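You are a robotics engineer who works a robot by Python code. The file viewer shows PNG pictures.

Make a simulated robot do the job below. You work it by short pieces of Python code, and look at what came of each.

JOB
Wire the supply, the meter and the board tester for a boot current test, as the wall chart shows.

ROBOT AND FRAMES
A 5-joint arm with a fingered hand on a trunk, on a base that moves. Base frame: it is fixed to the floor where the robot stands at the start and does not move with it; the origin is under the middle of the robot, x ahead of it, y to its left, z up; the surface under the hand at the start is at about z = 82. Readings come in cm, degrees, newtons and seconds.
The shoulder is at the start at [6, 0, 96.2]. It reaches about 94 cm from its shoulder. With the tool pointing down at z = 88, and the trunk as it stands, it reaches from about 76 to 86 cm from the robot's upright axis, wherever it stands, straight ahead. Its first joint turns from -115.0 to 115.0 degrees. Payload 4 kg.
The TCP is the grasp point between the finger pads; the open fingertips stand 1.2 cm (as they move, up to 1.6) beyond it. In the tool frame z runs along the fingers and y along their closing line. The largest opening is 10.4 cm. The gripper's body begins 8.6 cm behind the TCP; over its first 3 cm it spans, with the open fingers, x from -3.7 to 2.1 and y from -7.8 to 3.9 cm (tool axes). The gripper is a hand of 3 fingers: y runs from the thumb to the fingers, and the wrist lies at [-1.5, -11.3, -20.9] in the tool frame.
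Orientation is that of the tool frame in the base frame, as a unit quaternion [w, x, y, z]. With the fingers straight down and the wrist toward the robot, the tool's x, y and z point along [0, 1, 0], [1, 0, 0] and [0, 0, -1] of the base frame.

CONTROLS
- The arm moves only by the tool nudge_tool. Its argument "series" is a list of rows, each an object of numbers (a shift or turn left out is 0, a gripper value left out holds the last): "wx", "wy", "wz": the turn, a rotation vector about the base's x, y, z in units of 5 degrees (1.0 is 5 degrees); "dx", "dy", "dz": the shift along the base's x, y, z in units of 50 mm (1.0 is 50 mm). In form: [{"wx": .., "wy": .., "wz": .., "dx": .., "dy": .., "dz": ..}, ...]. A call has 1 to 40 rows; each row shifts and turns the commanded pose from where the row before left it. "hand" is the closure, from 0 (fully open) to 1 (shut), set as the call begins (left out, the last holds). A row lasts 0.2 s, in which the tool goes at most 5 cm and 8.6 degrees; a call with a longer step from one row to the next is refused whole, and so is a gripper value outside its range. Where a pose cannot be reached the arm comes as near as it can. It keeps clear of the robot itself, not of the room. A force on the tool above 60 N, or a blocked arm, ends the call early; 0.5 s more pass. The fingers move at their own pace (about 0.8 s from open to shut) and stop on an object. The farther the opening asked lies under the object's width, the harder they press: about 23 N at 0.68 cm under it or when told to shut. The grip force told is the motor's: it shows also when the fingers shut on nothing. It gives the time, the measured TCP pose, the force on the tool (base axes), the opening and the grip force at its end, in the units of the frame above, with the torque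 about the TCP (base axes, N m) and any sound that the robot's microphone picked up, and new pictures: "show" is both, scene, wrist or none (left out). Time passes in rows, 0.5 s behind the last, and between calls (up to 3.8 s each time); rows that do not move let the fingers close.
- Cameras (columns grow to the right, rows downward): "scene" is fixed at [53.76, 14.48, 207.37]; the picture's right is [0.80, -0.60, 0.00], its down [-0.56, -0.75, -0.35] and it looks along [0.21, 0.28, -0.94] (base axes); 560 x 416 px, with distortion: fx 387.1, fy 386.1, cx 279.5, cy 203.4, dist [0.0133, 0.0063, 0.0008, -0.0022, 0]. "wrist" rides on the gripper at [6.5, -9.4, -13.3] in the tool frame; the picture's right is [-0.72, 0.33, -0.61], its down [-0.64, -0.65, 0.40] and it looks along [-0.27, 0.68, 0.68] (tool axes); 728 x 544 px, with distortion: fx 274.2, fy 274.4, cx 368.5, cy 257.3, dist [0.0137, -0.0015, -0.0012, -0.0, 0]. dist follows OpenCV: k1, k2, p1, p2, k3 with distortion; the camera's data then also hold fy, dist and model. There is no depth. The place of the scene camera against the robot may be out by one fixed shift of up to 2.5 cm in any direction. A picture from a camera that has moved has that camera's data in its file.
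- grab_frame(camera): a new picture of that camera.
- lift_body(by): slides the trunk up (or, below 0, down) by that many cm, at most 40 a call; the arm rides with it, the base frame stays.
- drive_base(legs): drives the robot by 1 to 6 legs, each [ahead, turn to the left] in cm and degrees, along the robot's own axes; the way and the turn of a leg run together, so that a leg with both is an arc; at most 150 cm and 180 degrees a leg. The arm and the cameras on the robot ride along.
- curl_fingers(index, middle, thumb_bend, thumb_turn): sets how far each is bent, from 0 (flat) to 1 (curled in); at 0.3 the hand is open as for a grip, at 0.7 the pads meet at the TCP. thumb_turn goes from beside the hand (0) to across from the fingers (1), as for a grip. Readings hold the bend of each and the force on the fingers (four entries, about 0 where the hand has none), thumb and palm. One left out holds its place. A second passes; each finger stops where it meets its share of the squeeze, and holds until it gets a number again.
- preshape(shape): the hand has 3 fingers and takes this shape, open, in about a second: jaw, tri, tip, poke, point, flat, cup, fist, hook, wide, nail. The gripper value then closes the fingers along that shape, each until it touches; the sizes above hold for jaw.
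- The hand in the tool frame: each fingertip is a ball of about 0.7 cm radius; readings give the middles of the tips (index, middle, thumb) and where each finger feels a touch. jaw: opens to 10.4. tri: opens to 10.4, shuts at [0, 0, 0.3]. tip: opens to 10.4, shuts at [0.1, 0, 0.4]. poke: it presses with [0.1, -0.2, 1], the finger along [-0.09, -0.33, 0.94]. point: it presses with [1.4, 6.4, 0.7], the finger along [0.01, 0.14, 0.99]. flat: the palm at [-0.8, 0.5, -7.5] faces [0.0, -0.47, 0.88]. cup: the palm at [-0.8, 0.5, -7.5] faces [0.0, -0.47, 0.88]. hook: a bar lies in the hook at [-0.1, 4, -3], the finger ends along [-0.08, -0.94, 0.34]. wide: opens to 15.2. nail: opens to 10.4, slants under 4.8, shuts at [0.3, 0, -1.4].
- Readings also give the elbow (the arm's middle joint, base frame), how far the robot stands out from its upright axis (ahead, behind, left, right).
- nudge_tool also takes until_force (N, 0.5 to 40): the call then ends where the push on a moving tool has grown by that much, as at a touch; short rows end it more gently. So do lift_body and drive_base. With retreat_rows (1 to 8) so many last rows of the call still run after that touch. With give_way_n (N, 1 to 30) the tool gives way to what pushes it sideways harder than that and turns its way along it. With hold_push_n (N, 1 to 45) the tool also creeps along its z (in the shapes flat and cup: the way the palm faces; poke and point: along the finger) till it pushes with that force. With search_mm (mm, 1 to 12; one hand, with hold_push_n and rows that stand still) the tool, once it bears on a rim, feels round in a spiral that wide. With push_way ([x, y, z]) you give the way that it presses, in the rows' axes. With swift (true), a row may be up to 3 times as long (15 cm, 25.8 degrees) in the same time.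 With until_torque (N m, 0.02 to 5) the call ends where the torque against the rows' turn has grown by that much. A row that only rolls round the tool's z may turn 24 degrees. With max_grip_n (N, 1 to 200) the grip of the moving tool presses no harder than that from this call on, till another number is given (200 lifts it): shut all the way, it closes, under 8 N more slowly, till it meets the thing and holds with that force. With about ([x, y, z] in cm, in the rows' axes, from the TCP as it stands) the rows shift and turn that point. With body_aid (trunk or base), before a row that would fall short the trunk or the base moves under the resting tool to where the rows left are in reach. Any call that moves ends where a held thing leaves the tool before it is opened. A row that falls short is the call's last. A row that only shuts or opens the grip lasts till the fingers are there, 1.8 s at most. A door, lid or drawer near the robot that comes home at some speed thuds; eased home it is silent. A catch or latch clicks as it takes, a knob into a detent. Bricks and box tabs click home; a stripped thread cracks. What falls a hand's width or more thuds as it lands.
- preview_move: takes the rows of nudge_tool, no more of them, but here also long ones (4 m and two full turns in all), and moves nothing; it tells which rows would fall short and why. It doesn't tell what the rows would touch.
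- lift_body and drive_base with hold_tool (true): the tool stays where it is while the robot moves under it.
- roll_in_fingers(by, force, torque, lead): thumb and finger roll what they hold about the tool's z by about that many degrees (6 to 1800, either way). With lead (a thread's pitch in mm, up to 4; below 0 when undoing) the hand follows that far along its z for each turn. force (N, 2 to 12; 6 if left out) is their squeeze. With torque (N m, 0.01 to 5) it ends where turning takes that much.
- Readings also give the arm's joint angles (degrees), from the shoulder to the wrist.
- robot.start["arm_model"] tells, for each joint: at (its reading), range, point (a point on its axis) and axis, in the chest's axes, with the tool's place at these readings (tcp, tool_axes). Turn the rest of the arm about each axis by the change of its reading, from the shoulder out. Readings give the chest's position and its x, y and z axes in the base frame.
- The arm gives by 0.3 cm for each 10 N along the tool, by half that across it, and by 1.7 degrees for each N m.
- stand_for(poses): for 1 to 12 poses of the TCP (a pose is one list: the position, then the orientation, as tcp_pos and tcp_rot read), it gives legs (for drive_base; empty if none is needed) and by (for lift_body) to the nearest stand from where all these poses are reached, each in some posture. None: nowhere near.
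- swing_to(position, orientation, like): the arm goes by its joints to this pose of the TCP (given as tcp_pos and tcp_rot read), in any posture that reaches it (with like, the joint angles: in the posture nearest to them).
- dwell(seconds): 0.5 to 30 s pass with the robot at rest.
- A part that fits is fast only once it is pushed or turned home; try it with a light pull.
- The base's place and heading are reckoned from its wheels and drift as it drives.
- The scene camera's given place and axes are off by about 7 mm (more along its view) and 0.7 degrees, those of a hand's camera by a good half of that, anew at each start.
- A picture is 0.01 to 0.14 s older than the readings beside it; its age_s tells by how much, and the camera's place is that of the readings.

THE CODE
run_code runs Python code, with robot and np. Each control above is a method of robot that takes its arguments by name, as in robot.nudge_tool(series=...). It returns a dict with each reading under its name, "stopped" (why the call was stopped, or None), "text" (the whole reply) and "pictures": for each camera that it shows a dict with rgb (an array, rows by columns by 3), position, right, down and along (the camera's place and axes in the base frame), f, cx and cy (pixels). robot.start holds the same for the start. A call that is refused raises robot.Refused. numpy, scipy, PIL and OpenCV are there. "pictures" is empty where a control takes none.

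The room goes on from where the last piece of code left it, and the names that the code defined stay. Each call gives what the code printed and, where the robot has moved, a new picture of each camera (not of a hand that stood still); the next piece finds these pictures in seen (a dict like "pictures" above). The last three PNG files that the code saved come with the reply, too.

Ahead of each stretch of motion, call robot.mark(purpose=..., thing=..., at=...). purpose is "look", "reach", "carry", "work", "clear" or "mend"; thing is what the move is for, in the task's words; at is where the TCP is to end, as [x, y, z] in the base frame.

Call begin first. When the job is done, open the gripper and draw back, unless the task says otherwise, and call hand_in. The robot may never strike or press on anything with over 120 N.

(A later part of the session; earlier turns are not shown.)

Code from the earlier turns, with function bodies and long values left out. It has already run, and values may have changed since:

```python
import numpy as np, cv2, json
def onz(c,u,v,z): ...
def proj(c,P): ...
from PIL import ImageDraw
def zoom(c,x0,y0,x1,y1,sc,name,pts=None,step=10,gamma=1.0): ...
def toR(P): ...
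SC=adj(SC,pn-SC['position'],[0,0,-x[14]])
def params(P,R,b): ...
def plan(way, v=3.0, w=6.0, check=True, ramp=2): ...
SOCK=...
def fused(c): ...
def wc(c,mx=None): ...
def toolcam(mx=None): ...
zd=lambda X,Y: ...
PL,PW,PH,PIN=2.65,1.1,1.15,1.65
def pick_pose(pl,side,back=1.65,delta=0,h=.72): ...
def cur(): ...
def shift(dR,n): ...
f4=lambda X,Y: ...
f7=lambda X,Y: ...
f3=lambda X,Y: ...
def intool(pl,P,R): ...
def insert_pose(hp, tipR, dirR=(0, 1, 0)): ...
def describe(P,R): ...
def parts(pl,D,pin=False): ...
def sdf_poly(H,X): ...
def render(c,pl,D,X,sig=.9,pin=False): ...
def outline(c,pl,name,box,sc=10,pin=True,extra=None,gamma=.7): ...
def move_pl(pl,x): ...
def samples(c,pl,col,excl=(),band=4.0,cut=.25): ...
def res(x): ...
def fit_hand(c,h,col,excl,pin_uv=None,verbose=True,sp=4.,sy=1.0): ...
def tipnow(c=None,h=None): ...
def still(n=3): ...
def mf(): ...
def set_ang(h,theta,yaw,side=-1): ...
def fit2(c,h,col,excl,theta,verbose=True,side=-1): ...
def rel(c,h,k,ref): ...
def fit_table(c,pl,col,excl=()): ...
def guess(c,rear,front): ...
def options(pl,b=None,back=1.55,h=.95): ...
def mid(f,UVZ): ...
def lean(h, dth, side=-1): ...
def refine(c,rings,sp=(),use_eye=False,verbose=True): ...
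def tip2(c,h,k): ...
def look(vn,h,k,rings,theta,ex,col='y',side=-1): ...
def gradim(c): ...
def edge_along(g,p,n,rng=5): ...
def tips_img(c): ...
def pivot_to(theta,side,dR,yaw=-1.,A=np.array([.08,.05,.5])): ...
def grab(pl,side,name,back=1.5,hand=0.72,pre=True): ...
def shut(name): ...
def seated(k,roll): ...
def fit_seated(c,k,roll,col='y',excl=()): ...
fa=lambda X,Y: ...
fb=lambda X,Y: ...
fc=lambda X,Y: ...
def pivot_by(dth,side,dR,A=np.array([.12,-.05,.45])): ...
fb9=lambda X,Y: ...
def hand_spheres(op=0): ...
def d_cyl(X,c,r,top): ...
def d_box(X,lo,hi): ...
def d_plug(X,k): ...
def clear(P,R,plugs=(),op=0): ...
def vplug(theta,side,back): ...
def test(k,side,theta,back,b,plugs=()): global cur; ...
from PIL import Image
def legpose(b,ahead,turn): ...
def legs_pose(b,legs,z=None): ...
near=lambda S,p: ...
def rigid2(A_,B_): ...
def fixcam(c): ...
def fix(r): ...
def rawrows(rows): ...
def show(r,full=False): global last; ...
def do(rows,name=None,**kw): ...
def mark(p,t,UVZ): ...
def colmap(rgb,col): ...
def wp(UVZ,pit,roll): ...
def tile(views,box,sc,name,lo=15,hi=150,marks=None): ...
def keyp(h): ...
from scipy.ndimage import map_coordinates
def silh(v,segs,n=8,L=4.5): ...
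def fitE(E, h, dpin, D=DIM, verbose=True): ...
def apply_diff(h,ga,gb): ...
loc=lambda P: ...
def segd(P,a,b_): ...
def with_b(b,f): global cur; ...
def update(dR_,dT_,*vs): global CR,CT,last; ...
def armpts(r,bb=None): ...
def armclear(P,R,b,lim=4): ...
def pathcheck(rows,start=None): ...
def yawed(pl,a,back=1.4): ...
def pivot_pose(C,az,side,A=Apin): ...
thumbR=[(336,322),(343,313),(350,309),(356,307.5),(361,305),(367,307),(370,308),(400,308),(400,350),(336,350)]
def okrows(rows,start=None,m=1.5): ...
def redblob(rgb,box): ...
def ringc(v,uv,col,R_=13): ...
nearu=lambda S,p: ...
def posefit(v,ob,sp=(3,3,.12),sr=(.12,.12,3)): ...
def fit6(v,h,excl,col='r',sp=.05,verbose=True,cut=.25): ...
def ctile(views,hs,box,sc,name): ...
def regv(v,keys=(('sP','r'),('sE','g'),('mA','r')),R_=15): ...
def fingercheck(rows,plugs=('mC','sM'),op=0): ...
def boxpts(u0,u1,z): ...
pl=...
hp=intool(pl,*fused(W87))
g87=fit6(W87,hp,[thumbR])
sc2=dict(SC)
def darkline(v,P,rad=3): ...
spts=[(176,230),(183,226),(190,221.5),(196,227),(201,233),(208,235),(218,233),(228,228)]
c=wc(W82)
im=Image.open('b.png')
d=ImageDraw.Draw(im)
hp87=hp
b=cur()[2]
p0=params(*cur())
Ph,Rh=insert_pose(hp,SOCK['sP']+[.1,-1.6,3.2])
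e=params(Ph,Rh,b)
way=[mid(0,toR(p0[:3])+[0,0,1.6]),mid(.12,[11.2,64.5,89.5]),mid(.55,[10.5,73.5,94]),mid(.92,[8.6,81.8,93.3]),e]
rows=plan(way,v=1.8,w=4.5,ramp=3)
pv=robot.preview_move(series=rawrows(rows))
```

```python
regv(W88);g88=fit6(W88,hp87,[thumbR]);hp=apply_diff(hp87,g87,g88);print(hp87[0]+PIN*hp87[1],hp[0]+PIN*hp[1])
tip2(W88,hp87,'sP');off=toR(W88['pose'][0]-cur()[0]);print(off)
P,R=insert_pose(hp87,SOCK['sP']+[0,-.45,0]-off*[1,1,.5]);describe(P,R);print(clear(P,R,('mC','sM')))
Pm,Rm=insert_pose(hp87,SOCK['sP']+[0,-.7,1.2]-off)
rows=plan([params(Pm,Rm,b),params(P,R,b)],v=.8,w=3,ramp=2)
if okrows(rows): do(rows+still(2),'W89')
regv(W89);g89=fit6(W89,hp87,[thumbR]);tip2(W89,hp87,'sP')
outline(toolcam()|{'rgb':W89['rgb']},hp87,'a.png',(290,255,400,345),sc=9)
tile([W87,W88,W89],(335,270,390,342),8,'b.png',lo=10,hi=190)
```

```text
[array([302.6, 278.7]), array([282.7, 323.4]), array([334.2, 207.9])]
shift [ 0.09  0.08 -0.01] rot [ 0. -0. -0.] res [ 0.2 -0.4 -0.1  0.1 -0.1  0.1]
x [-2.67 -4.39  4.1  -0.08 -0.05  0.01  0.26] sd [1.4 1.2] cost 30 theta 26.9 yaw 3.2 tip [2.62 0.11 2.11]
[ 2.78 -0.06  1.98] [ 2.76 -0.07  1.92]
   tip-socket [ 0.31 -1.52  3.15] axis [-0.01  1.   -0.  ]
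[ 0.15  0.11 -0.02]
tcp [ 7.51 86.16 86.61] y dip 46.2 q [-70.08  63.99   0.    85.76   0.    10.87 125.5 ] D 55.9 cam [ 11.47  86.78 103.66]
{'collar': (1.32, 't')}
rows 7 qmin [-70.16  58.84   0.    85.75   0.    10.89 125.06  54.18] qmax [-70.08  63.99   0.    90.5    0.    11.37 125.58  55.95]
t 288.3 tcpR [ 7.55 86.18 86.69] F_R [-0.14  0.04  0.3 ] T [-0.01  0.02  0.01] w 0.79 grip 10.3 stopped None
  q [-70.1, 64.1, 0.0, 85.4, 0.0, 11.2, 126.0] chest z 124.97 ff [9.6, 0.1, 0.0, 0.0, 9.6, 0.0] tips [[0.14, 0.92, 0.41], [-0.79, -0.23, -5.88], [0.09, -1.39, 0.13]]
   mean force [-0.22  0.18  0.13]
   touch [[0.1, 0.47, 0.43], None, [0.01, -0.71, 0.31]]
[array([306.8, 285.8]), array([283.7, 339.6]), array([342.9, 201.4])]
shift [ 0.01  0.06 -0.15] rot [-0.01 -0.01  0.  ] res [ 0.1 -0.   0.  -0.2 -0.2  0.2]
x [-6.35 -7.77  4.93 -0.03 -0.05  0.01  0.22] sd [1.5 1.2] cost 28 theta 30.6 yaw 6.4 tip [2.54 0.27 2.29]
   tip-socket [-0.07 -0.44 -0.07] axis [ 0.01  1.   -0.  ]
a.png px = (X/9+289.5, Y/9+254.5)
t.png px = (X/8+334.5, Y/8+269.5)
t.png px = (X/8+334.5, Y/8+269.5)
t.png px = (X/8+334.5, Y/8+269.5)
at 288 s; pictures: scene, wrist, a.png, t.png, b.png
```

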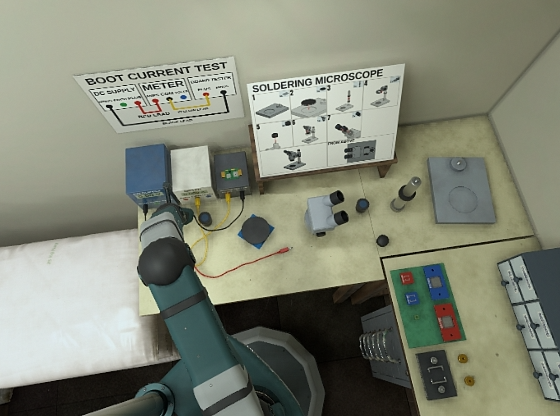

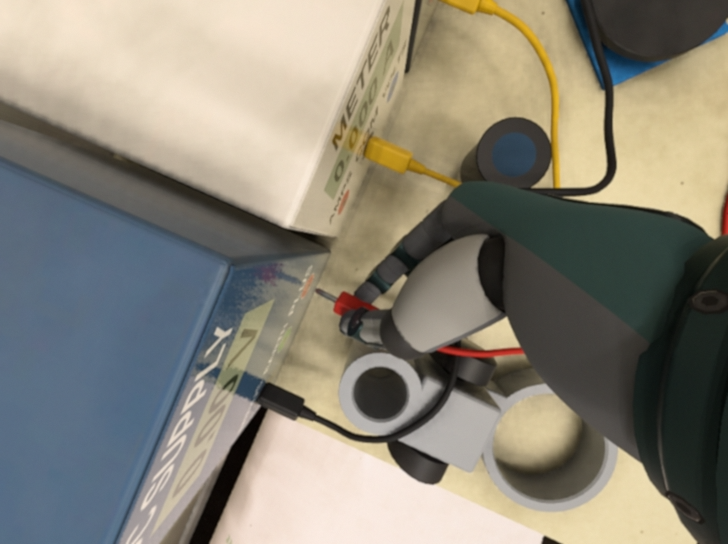

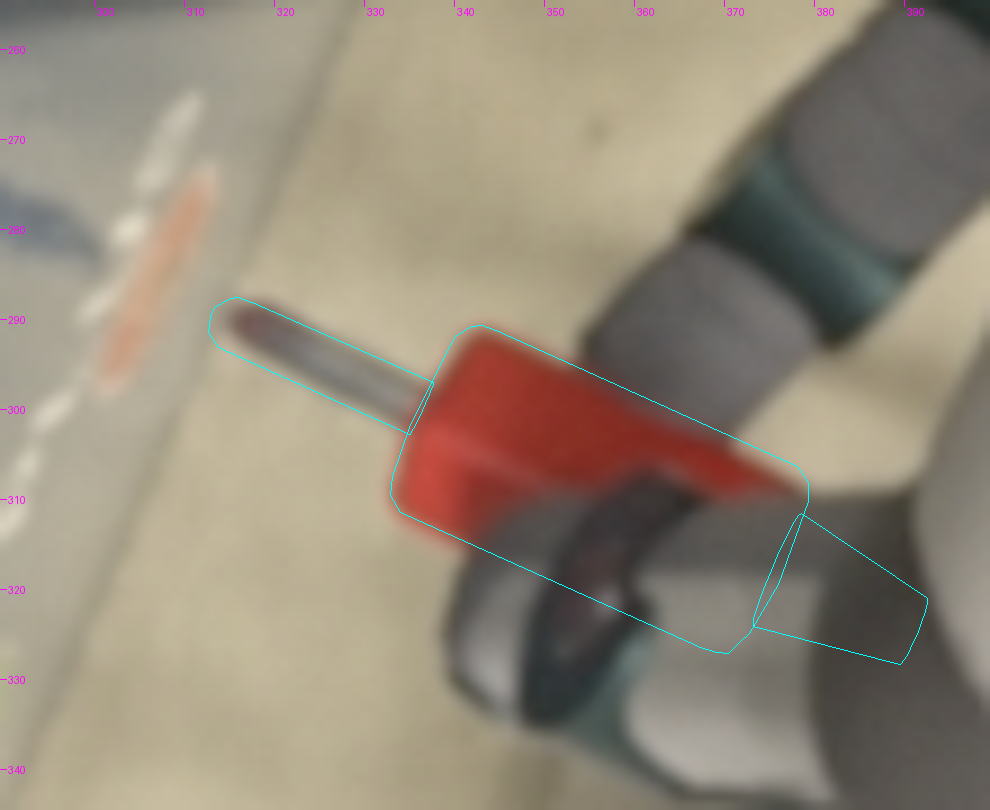

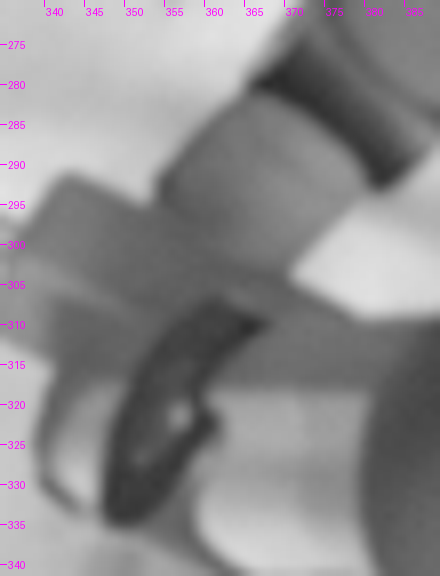

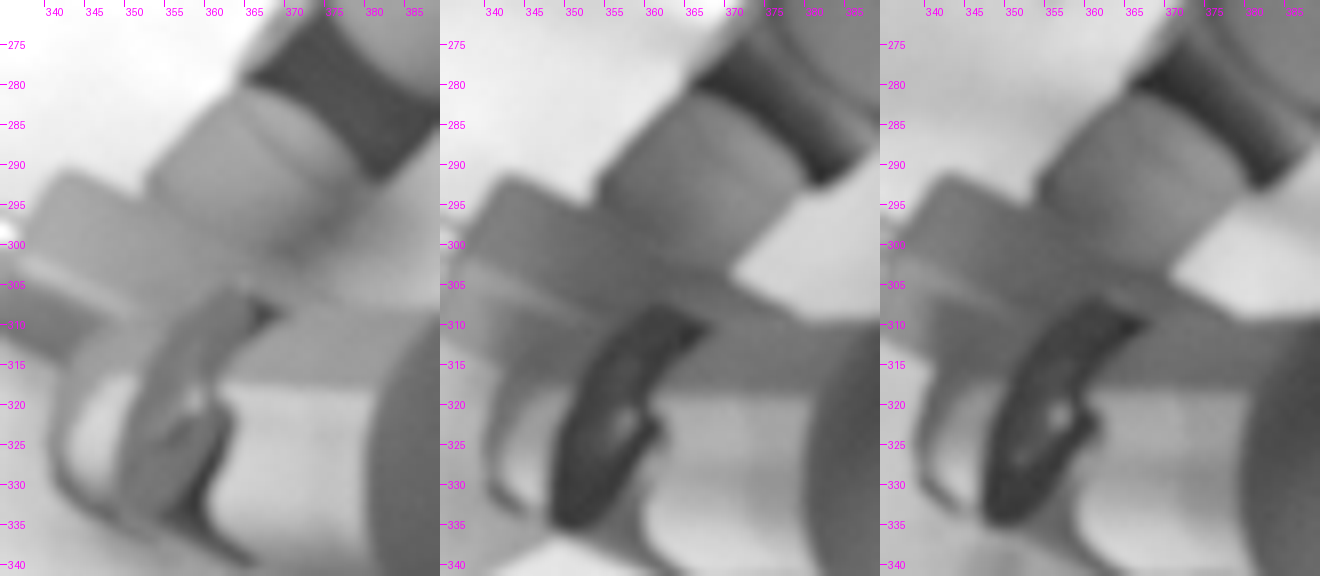

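```python
mark('work','first plug of the red lead into supply PLUS',toR(cur()[0])+[.1,2.1,.15])
do(shift([.09,.12,.15],1)+shift([0,.62,0],5)+still(1),'W90',until_force=2.2)
regv(W90,(('sE','g'),('mA','r')));g90=fit6(W90,hp87,[thumbR]);tip2(W90,hp87,'sP');tip2(W90,apply_diff(hp87,g87,g90),'sP')
outline(toolcam()|{'rgb':W90['rgb']},hp87,'a.png',(290,255,400,345),sc=9,pin=False)
```

```text
t 290.1 tcpR [ 7.56 86.79 86.79] F_R [-0.63  0.11 -0.6 ] T [-0.    0.03  0.  ] w 0.79 grip 10.2 stopped None
  q [-69.8, 64.6, 0.0, 84.0, 0.0, 12.2, 125.7] chest z 124.97 ff [9.6, 0.0, 0.0, 0.0, 9.6, 0.0] tips [[0.14, 0.92, 0.41], [-0.79, -0.23, -5.88], [0.09, -1.39, 0.13]]
   touch [[0.06, 0.51, 0.41], None, [0.05, -0.72, 0.29]]
[array([292.7, 344.9]), array([351.7, 207.8])]
shift [ 0.04  0.12 -0.09] rot [-0.   -0.   -0.01] res [-0.  -0.3 -0.   0.2]
x [-6.19 -6.58  5.79 -0.04 -0.04  0.01  0.15] sd [1.5 1.2] cost 30 theta 30.5 yaw 5.1 tip [2.54 0.21 2.28]
   tip-socket [0.06 0.22 0.05] axis [ 0.01  1.   -0.  ]
   tip-socket [ 0.02  0.17 -0.11] axis [ 0.01  1.   -0.07]
a.png px = (X/9+289.5, Y/9+254.5)
at 290 s; pictures: scene, wrist, a.png
```

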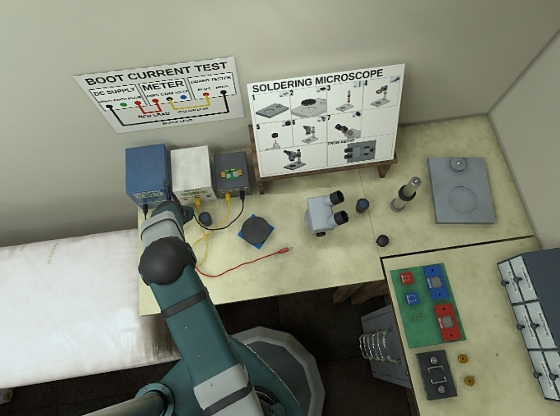

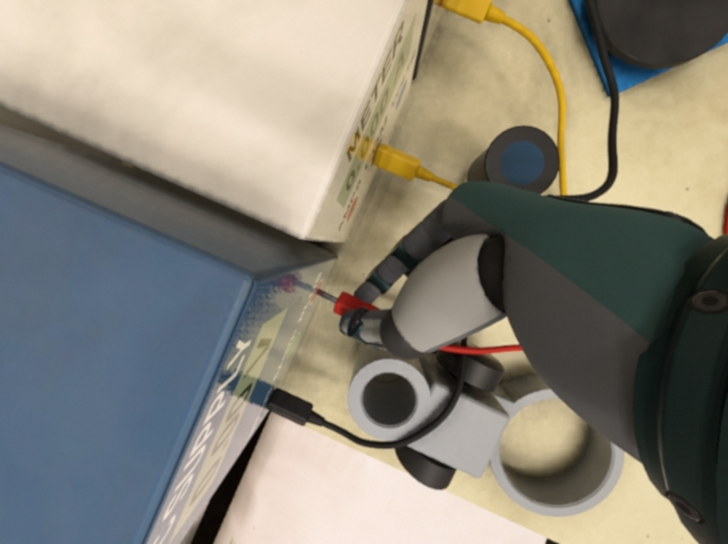

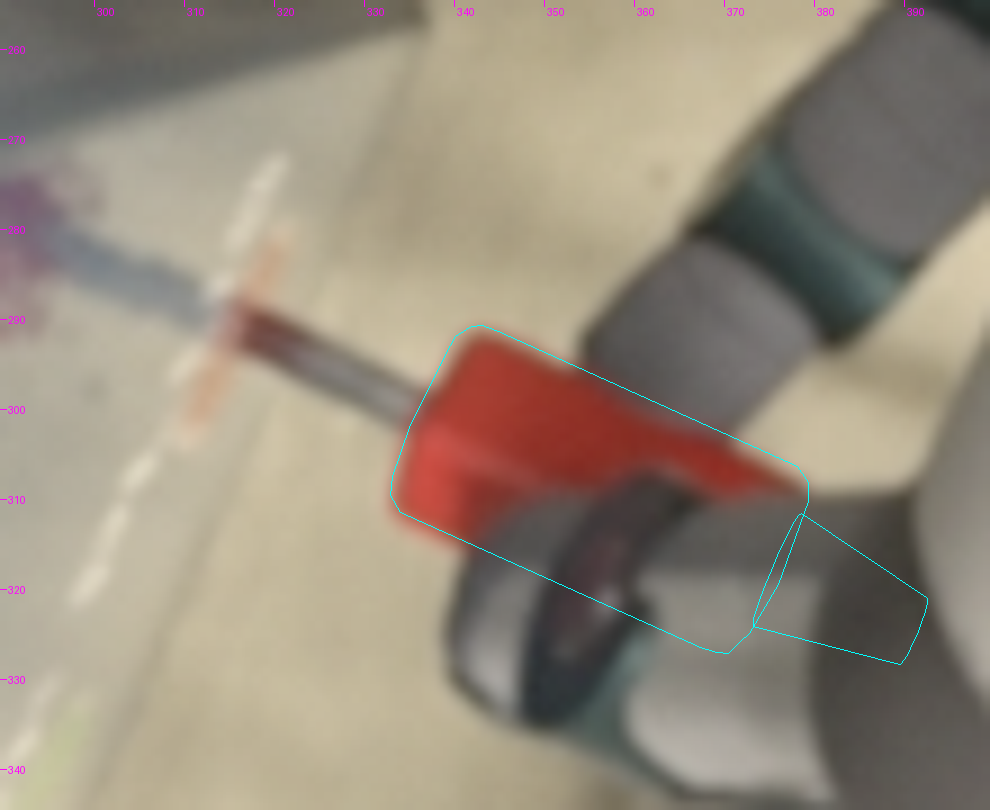

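```python
do(shift([0,.5,0],5)+still(1),'W91',until_force=3)
regv(W91,(('sE','g'),('mA','r')));g91=fit6(W91,hp87,[thumbR]);tip2(W91,hp87,'sP');tip2(W91,apply_diff(hp87,g87,g91),'sP')
outline(toolcam()|{'rgb':W91['rgb']},hp87,'a.png',(290,255,400,345),sc=9,pin=False)
```

```text
t 291.9 tcpR [ 7.74 87.29 86.68] F_R [ 0.88 -2.6  -0.3 ] T [-0.01 -0.   -0.02] w 0.4 grip 22.9 stopped None
  q [-69.5, 65.2, 0.0, 82.7, 0.0, 13.0, 125.5] chest z 124.97 ff [19.8, 0.0, 0.0, 0.0, 19.0, 0.0] tips [[0.14, 0.92, 0.41], [-0.79, -0.23, -5.88], [-0.15, -1.21, 0.39]]
   touch [[0.08, 0.51, 0.4], None, [-0.09, -0.75, 0.25]]
[array([298.2, 350.7]), array([357.4, 213.4])]
shift [ 0.05  0.07 -0.05] rot [-0. -0. -0.] res [ 0.  -0.1 -0.1  0.1]
x [-5.82 -1.33  2.31 -0.17 -0.06  0.01  0.05] sd [1.6 1.3] cost 37 theta 29.9 yaw 0.1 tip [ 2.44 -0.07  2.26]
   tip-socket [ 0.24  0.7  -0.01] axis [ 0.01  1.   -0.  ]
   tip-socket [-0.01  0.56  0.02] axis [-0.04  1.    0.01]
a.png px = (X/9+289.5, Y/9+254.5)
at 292 s; pictures: scene, wrist, a.png
```

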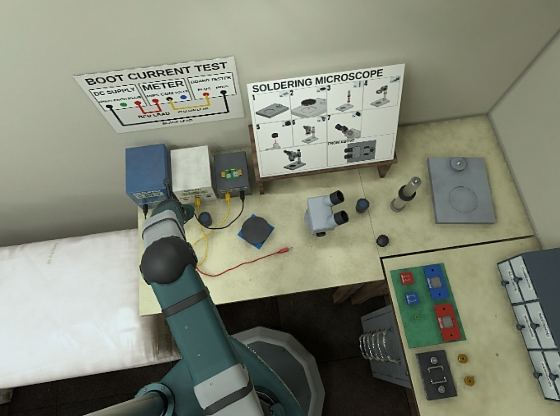

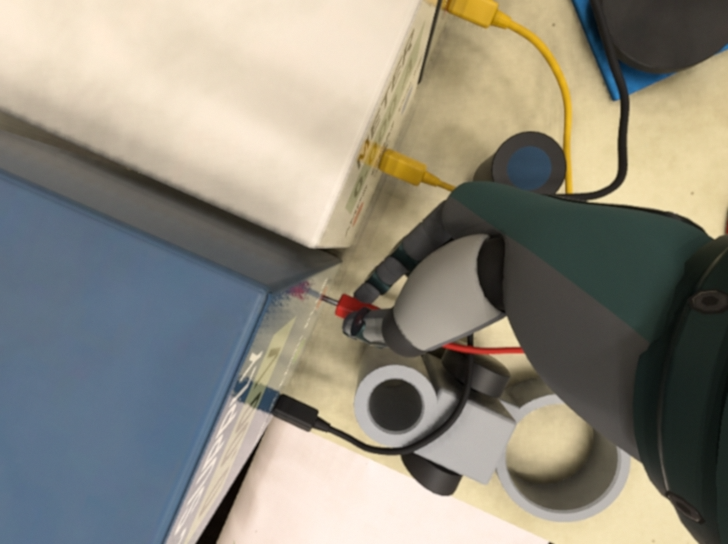

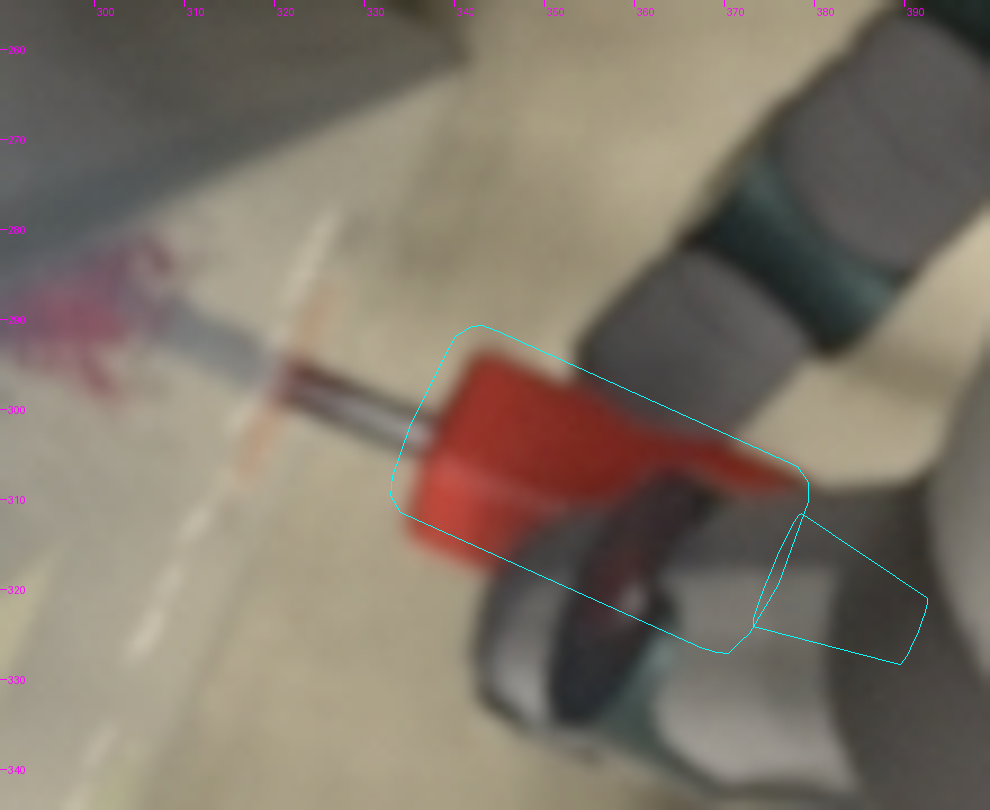

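```python
do(shift([-.13,.45,0.03],3)+shift([-.05,1.45,0],9)+still(2),'W92',until_force=14)
zoom(W92,290,255,400,345,9,'a.png',gamma=.7)
```

```text
t 294.9 tcpR [ 7.62 88.7  86.61] F_R [  4.4  -15.07   0.4 ] T [-0.1   0.05 -0.06] w 0.31 grip 23.0 stopped None
  q [-69.2, 67.1, 0.0, 78.1, 0.0, 16.2, 125.3] chest z 125.13 ff [24.9, 0.0, 0.0, 0.0, 22.6, 0.1] tips [[0.14, 0.92, 0.41], [-0.79, -0.23, -5.88], [-0.38, -1.16, 0.27]]
   mean force [  3.65 -13.89   0.55]
   touch [[0.14, 0.51, 0.4], None, [-0.45, -0.71, 0.29]]
   heard snap
a.png px = (X/9+289.5, Y/9+254.5)
at 295 s; pictures: scene, wrist, a.png
```

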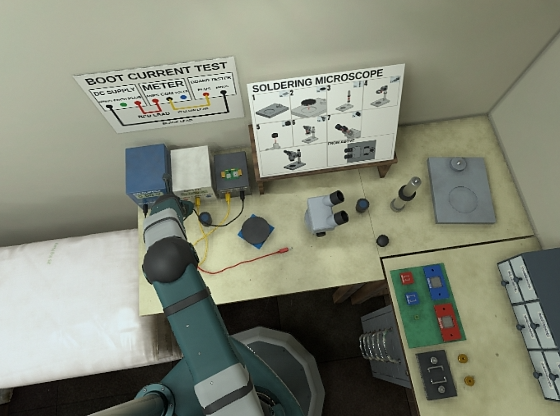

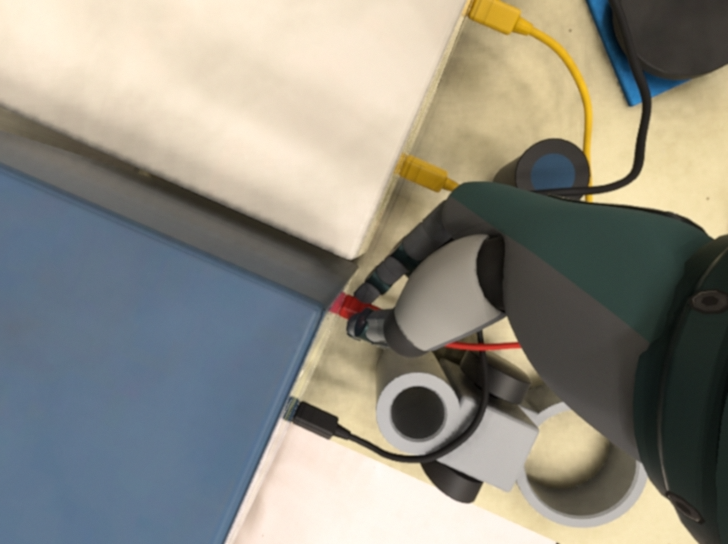

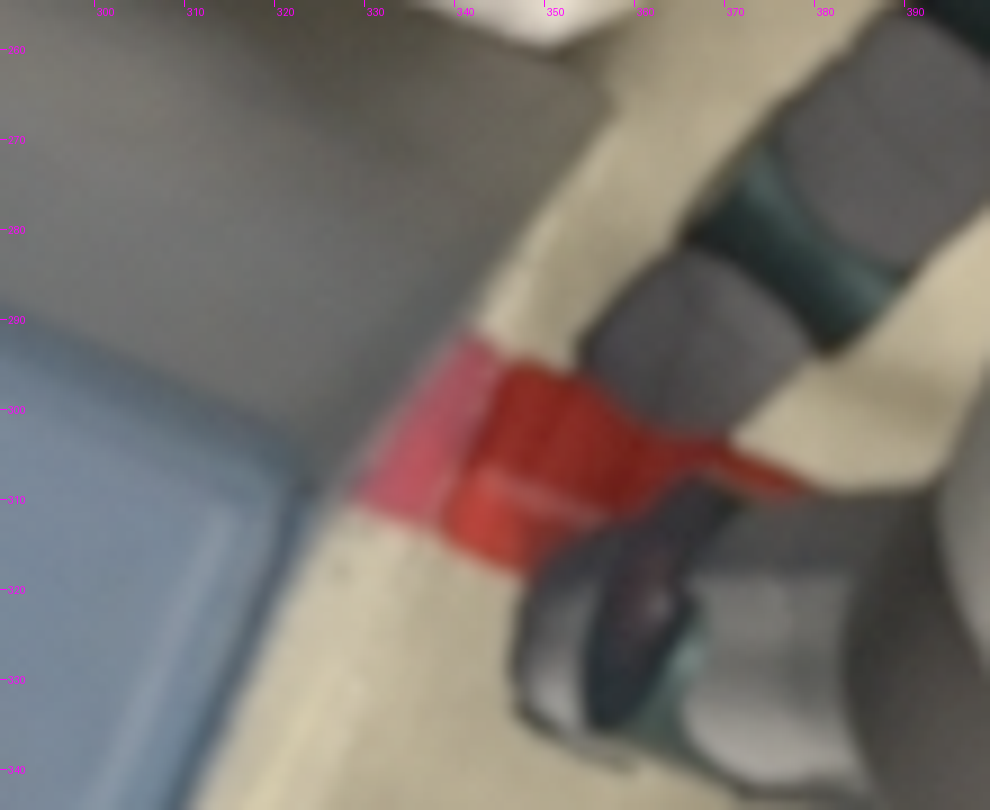

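```python
do(shift([.08,-1.1,0],5)+still(3),'W93')
zoom(W93,290,255,400,345,9,'a.png',gamma=.7)
```

```text
t 296.6 tcpR [ 7.65 88.36 86.53] F_R [ 1.09  3.59 -2.4 ] T [-0.05 -0.01 -0.08] w 0.31 grip 23.4 stopped None
  q [-69.3, 66.2, 0.0, 80.1, 0.0, 14.4, 125.4] chest z 124.93 ff [24.0, 0.0, 0.1, 0.0, 21.2, 0.1] tips [[0.06, 0.91, 0.49], [-0.79, -0.23, -5.88], [-0.19, -1.17, 0.34]]
   mean force [ 1.26  3.6  -3.1 ]
   touch [[0.08, 0.47, 0.48], None, [-0.15, -0.77, 0.28]]
a.png px = (X/9+289.5, Y/9+254.5)
at 297 s; pictures: scene, wrist, a.png
```

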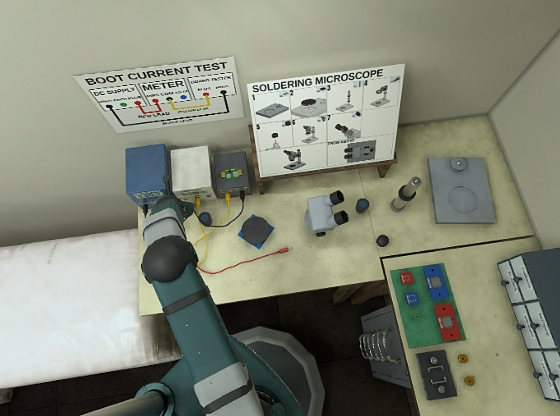

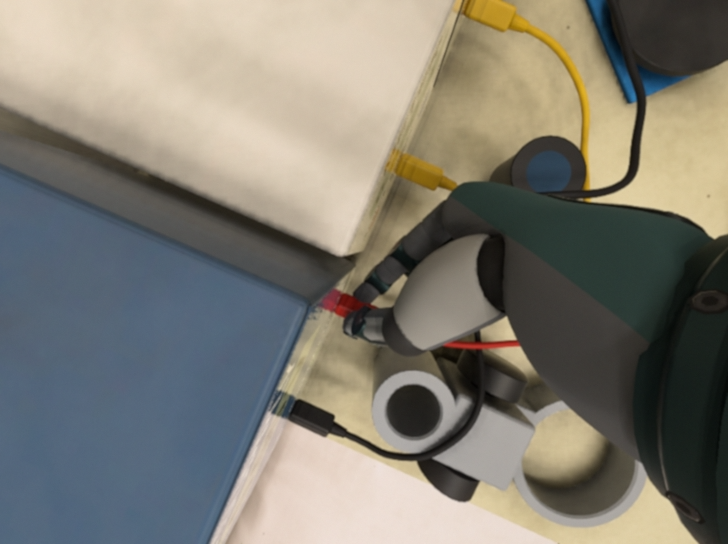

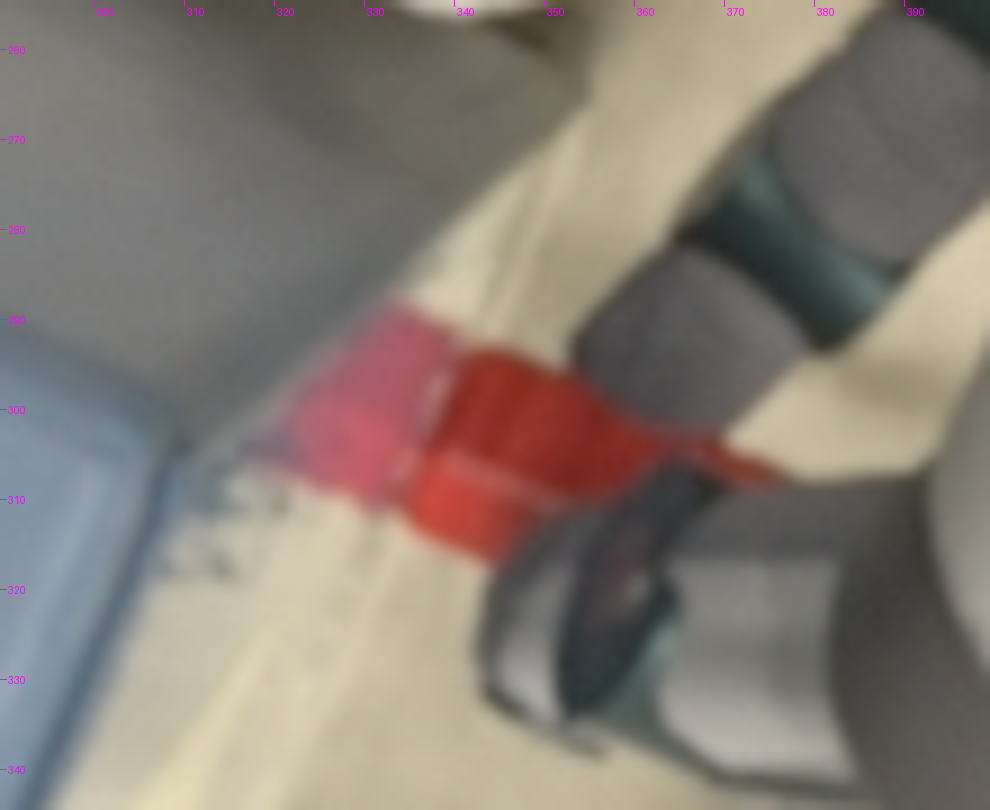

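```python
sc2=dict(SC);sc2['rgb']=seen['scene']['rgb'];zoom(sc2,265,235,305,265,20,'a.png',step=5)
P,R,b=cur()
for op in(.5,1.25): print(op,[clear(P-d*R[:,2],R,('mC','sM'),op=op) for d in(0,1,2.2)])
rA=guess(SC,(279.3,252.3),(287.3,249.3));print(toR(rA[0]),np.degrees(np.arctan2(*toR(rA[1])[1::-1])));options(rA)
rA=fit_table(sc2,rA,'r');options(rA)
for th in(15,22,30): test('mA',-1,th,1.6,b,plugs=('mC','sP'))
```

```text
a.png px = (X/20+264.5, Y/20+234.5)
0.5 [{'panel': (0.7, 't')}, {'panel': (1.12, 't')}, {}]
1.25 [{'panel': (0.68, 't')}, {'panel': (1.1, 't')}, {}]
[44.32 68.67 82.57] 12.607736046804739
  side 1 theta -26.9 [-33.15  77.9    0.    65.18   0.    81.52 139.81] D 62.5 wrist [ 48.27  81.19 102.27]
  side -1 theta 24.1 [-35.75  60.64   0.   126.12   0.   -49.94 -36.59] D 38.1 wrist [ 38.3   55.69 102.66]
Traceback (most recent call last):
  File "code169", line 6, in <module>
    rA=fit_table(sc2,rA,'r');options(rA)
  File "code48", line 5, in fit_table
    X,m=samples(c,mk(x),col,excl)
        ~~~~~~~^^^^^^^^^^^^^^^^^^
  File "code33", line 12, in samples
    bg=cv2.erode(cv2.GaussianBlur(m,(0,0),.8),np.ones((7,7)));fg=np.percentile(m[y0:y1,x0:x1].ravel()[d<-2],85)
                                                                 ~~~~~~~~~~~~~^^^^^^^^^^^^^^^^^^^^^^^^^^^^^^^^^
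IndexError: index -1 is out of bounds for axis 0 with size 0
at 297 s; pictures: a.png
```

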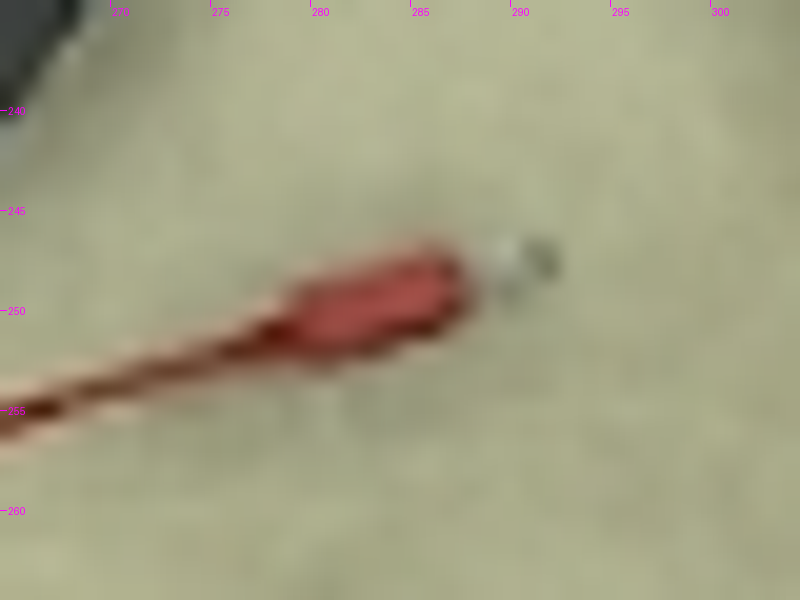

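```python
rA=guess(SC,(279.2,250.9),(287.7,248.5));print(toR(rA[0]),np.degrees(np.arctan2(*toR(rA[1])[1::-1])))
Pg,Rg,th=pick_pose(rA,-1,back=1.55,h=.85);print(toR(Pg),th)
mark('clear','first plug of the red lead',toR(P-2.2*R[:,2]))
do(still(2)+shift(toR(-2.2*R[:,2]),3),hand=0.72)
p0=params(*cur());e=params(Pg+[0,0,4.2],Rg,b)
way=[mid(.02,toR(p0[:3])+[.6,-1.2,4.5]),mid(.25,[14.5,81,98]),mid(.65,[28,73.5,98]),mid(.95,[40,69.3,91.5]),e]
rows=plan(way,v=3,w=7,ramp=2);fingercheck(rows,('mC','sM','sP'),1.2);pathcheck(rows)
pv=robot.preview_move(series=rawrows(rows));print(pv['text'][:200])
if okrows(rows) and pv['text'].startswith('every'):
    mark('reach','second plug of the red lead',toR(Pg))
    do(rows,'W94')
    c=wc(W94);pl=rA
    for i in range(2): pl=fit_table(c,pl,'r',excl=[[(331,320),(360,320),(360,350),(331,350)]])
    uv=proj(c,pl[0]-1.4*pl[1])[0].astype(int);outline(c,pl,'a.png',(uv[0]-50,uv[1]-42,uv[0]+50,uv[1]+42),sc=10)
```

```text
[44.45 68.91 82.57] 7.7382683235154195
[42.88 68.7  83.14] 19.621401221806547
t 299.1 tcpR [ 9.01 87.14 88.06] F_R [ 0.63 -0.11 -0.2 ] T [ 0.02 -0.02 -0.04] w 3.01 grip 0.0 stopped None
  q [-68.5, 62.5, 0.0, 85.5, 0.0, 12.6, 124.6] chest z 125.02 ff [0.0, 0.1, 0.0, 0.0, 0.0, 0.0] tips [[0.01, 2.19, 0.39], [-0.89, -0.44, -4.72], [-0.02, -2.28, 0.31]]
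rows 23 qmin [-68.57  32.88   0.    86.79   0.   -42.3  -30.65  34.57] qmax [-35.35  60.97   0.   132.96   0.    13.24 124.2   55.57]
fingers {}
clear {'hand-supply': (0.6, 0), 'hand-meter': (0.7, 0)}
every row is in reach
fingertips at the last pose, as now bent (base frame): [[72.0, 41.3, 87.0], [70.2, 39.2, 92.2], [70.3, 37.1, 87.2]]
t 304.1 tcpR [43.01 68.42 87.19] F_R [-0.08 -0.27  0.1 ] T [0.02 0.01 0.01] w 3.01 grip 0.0 stopped None
  q [-35.0, 51.9, 0.0, 129.4, 0.0, -42.3, -30.9] chest z 125.02 ff [0.0, 0.0, 0.1, 0.0, 0.0, 0.1] tips [[0.01, 2.19, 0.39], [-0.89, -0.44, -4.72], [-0.02, -2.28, 0.31]]
front [44.21 69.15 82.57] dir 9.7 cost 56
front [44.21 69.15 82.57] dir 9.7 cost 56
a.png px = (X/10+260.5, Y/10+261.5)
at 304 s; pictures: scene, wrist, a.png
```

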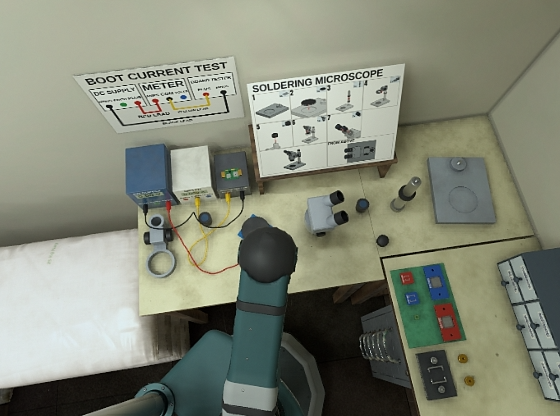

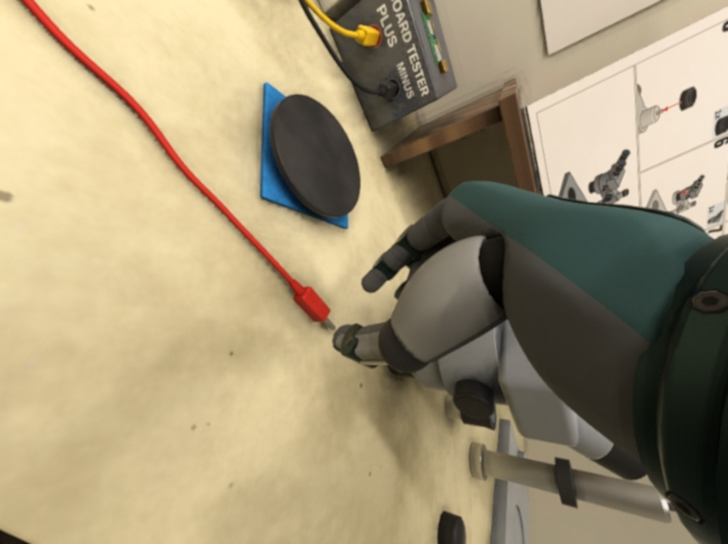

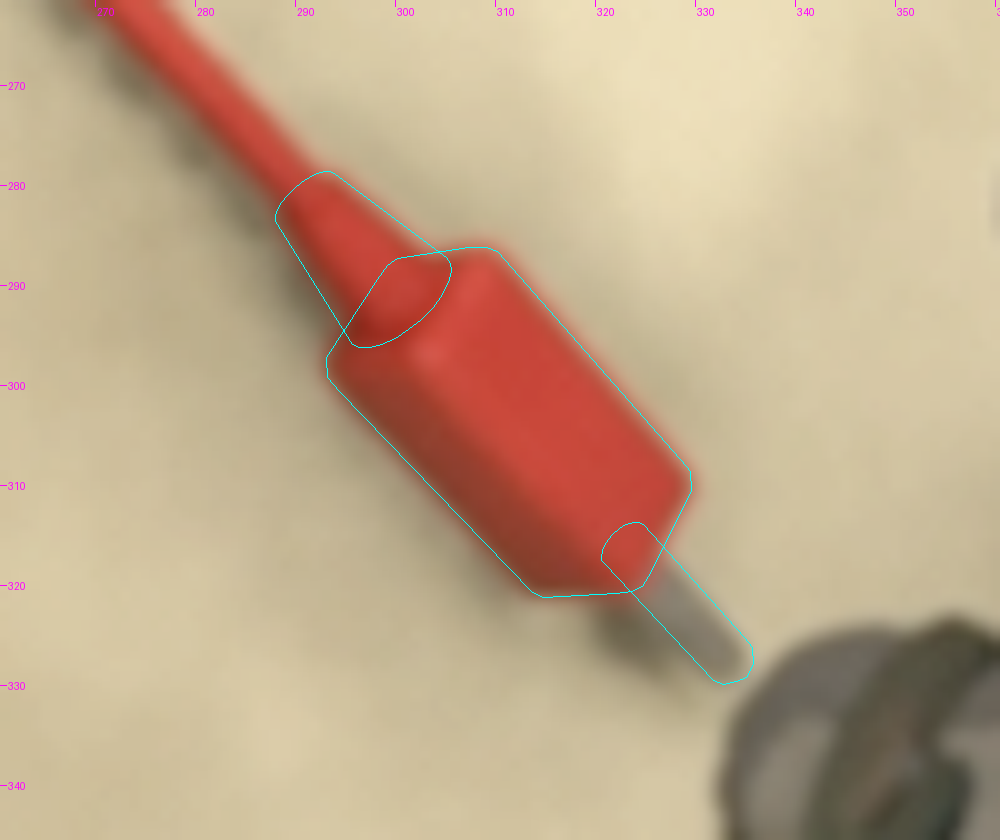

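```python
rA=pl
for th in(15,21,30): test('mA',-1,th,1.6,b,plugs=('mC','sP'))
grab(rA,-1,'W95',back=1.6)
c=wc(W95a);exo=[[(331,322),(350,321),(400,319),(400,360),(331,360)]]
for i in range(2): pl=fit_table(c,pl,'r',excl=exo)
print(intool(pl,*fused(W95a)))
do(still(1)+shift([0,0,-.14],2)+still(6),'W96',hand=1.0,max_grip_n=200)
hp=intool(pl,*fused(W96));print(hp)
outline(toolcam()|{'rgb':W96['rgb']},hp,'a.png',(315,265,400,350),sc=11);outline(c,pl,'b.png',(315,265,400,350),sc=11)
```

```text
mA -1 15 1.6 dip 34 D 63 q6 34 tip px [381. 336.] pre {'sP': (1.16, 'i')} home+open {'panel': (0.51, 'm'), 'mC': (1.32, 't'), 'sP': (0.27, 'i')}
mA -1 21 1.6 dip 33 D 61 q6 24 tip px [377. 336.] pre {'sP': (1.33, 'i')} home+open {'panel': (0.8, 't'), 'mC': (1.3, 't'), 'sP': (0.33, 'i')}
mA -1 30 1.6 dip 32 D 58 q6 11 tip px [371. 335.] pre {} home+open {'panel': (0.81, 't'), 'mC': (1.29, 't'), 'sP': (0.49, 'i')}
grip at [42.61 68.87 83.14] theta 20.9
rows 5 qmin [-35.93  52.66   0.   125.87   0.   -46.08 -32.36  36.6 ] qmax [-35.22  58.48   0.   129.09   0.   -42.83 -31.08  38.26]
t 305.6 tcpR [42.49 69.04 84.05] F_R [ 0.33 -0.39  0.6 ] T [-0.03 -0.01 -0.01] w 3.01 grip 0.0 stopped None
  q [-35.8, 58.1, 0.0, 125.8, 0.0, -45.6, -32.1] chest z 125.02 ff [0.0, 0.0, 0.0, 0.0, 0.0, 0.1] tips [[0.01, 2.19, 0.39], [-0.89, -0.44, -4.72], [-0.02, -2.28, 0.31]]
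t 307.3 tcpR [42.69 69.13 83.28] F_R [0.13 0.18 1.1 ] T [ 0.03 -0.01  0.01] w 3.0 grip 0.1 stopped stopped in row 6: the force on the tool changed by as much as was asked; the commanded pose now lies on the row's line, as far along as the tool got
  q [-35.7, 59.5, 0.0, 124.9, 0.0, -46.1, -32.1] chest z 125.02 ff [1.2, 0.0, 0.0, 0.1, 0.0, 0.0] tips [[0.01, 2.19, 0.39], [-0.89, -0.44, -4.72], [-0.02, -2.28, 0.31]]
   touch [[0.29, 2.41, 1.2], None, None]
   stopped in row 6 the force on the tool changed by as much as was asked; the commanded pose now lies on the row's line, as far along as the tool got
in tool (array([-1.2 , -0.23,  1.2 ]), array([-0.94,  0.01,  0.35]), array([-0.35, -0.  , -0.94]))
front [44.19 69.18 82.57] dir 9.4 cost 43
front [44.19 69.18 82.57] dir 9.4 cost 43
(array([-1.19, -0.19,  1.19]), array([-0.94,  0.  ,  0.35]), array([-0.35, -0.  , -0.94]))
t 309.7 tcpR [42.68 69.14 83.32] F_R [-0.59  0.25  2.2 ] T [ 0.03 -0.02 -0.04] w 0.24 grip 23.5 stopped None
  q [-35.8, 59.4, 0.0, 125.0, 0.0, -46.1, -32.1] chest z 125.02 ff [25.5, 0.0, 0.0, 0.0, 23.3, 0.0] tips [[0.16, 0.79, 0.41], [-0.77, -0.31, -5.75], [0.0, -1.17, 0.31]]
   mean force [0.06 0.7  2.19]
   touch [[0.14, 0.52, 0.5], None, [-0.04, -0.56, 0.32]]
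(array([-1.2 , -0.2 ,  1.25]), array([-0.94,  0.  ,  0.35]), array([-0.35, -0.  , -0.94]))
a.png px = (X/11+314.5, Y/11+264.5)
b.png px = (X/11+314.5, Y/11+264.5)
at 310 s; pictures: scene, wrist, a.png, b.png
```

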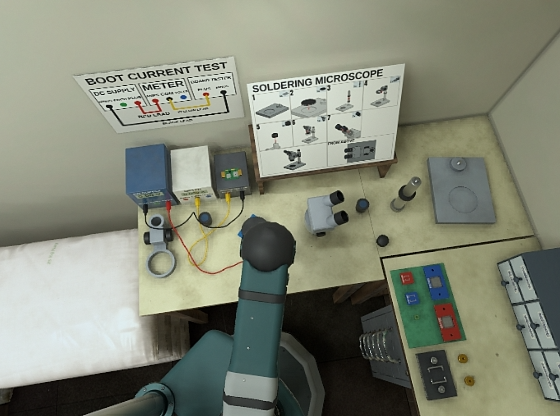

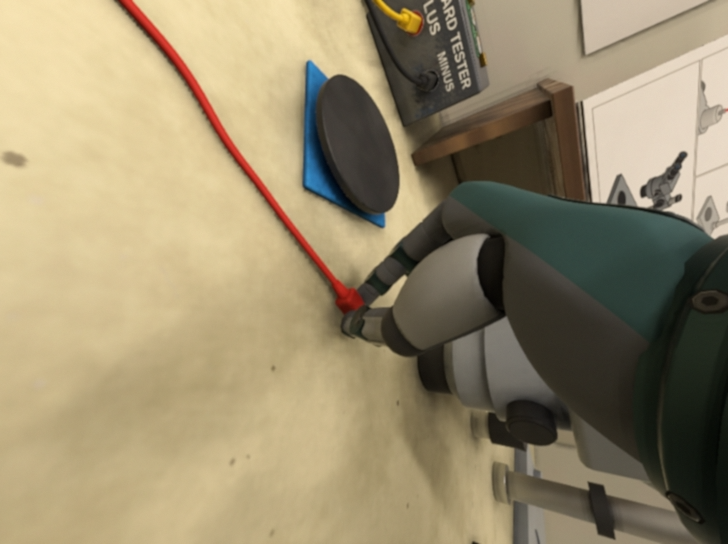

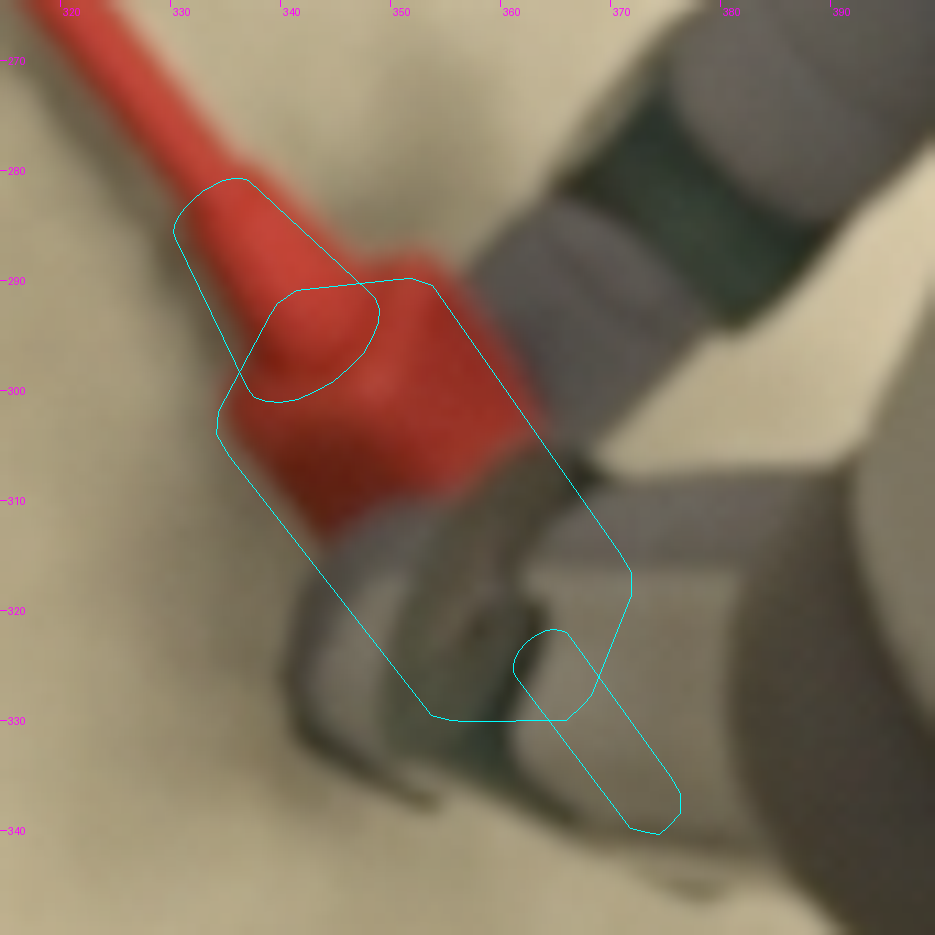

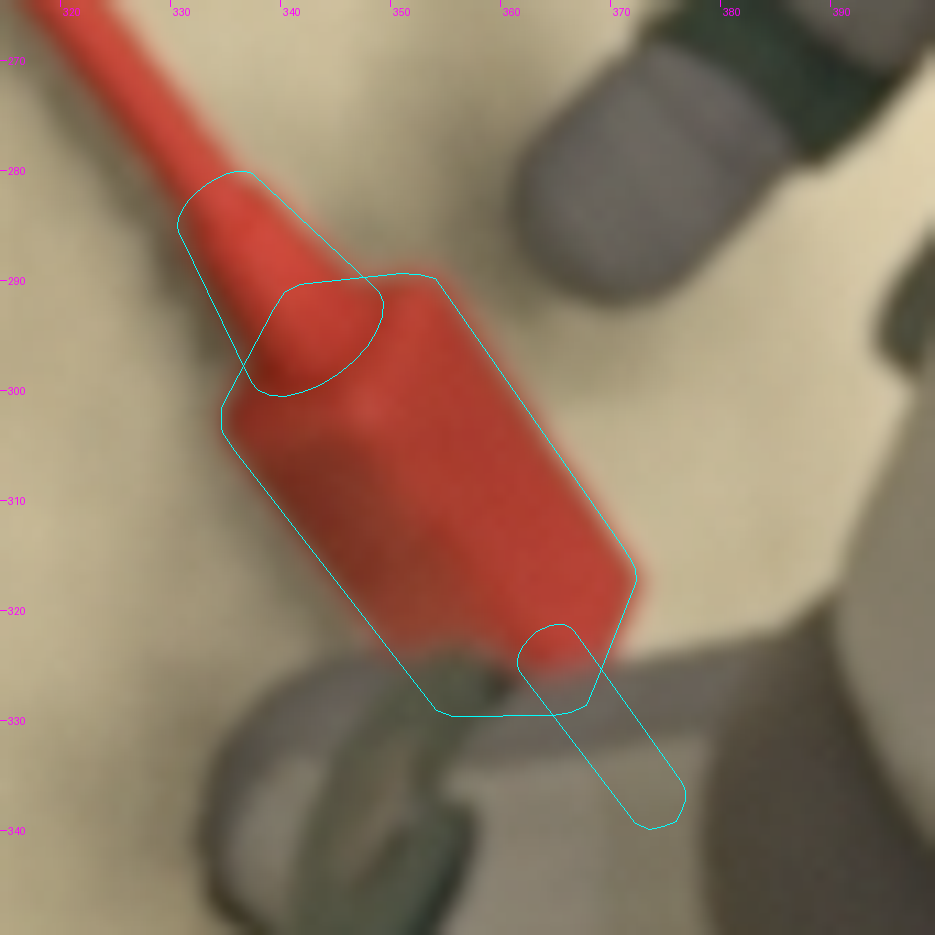

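```python
thL=[(338,316),(345,311.5),(351,308.5),(356,307),(360,304),(366,303.5),(372,305),(400,305),(400,360),(335,360)]
c=wc(W96);p2=pl
for i in range(2): p2=fit_table(c,p2,'r',excl=[thL])
hp96=intool(p2,*fused(W96));print(hp96,'yaw %.1f'%np.degrees(np.arcsin(hp96[1][1])),hp96[0]+PIN*hp96[1])
g96=fit6(W96,hp96,[thL])
outline(toolcam()|{'rgb':W96['rgb']},hp96,'a.png',(315,265,400,350),sc=11)
tile([W54,W57,W96],(335,270,390,342),8,'b.png',lo=10,hi=150)
```

```text
front [44.09 69.41 82.57] dir 11.9 cost 68
front [44.09 69.41 82.57] dir 11.9 cost 68
(array([-1.15,  0.04,  1.23]), array([-0.93,  0.04,  0.35]), array([-0.35, -0.  , -0.94])) yaw 2.5 [-2.69  0.11  1.81]
x [ 8.67  7.27 -0.66  0.04  0.01 -0.    0.45] sd [2.7 2.4] cost 20 theta 29.1 yaw 9.7 tip [-2.37  0.51  2.21]
a.png px = (X/11+314.5, Y/11+264.5)
t.png px = (X/8+334.5, Y/8+269.5)
t.png px = (X/8+334.5, Y/8+269.5)
t.png px = (X/8+334.5, Y/8+269.5)
at 310 s; pictures: a.png, t.png, b.png
```

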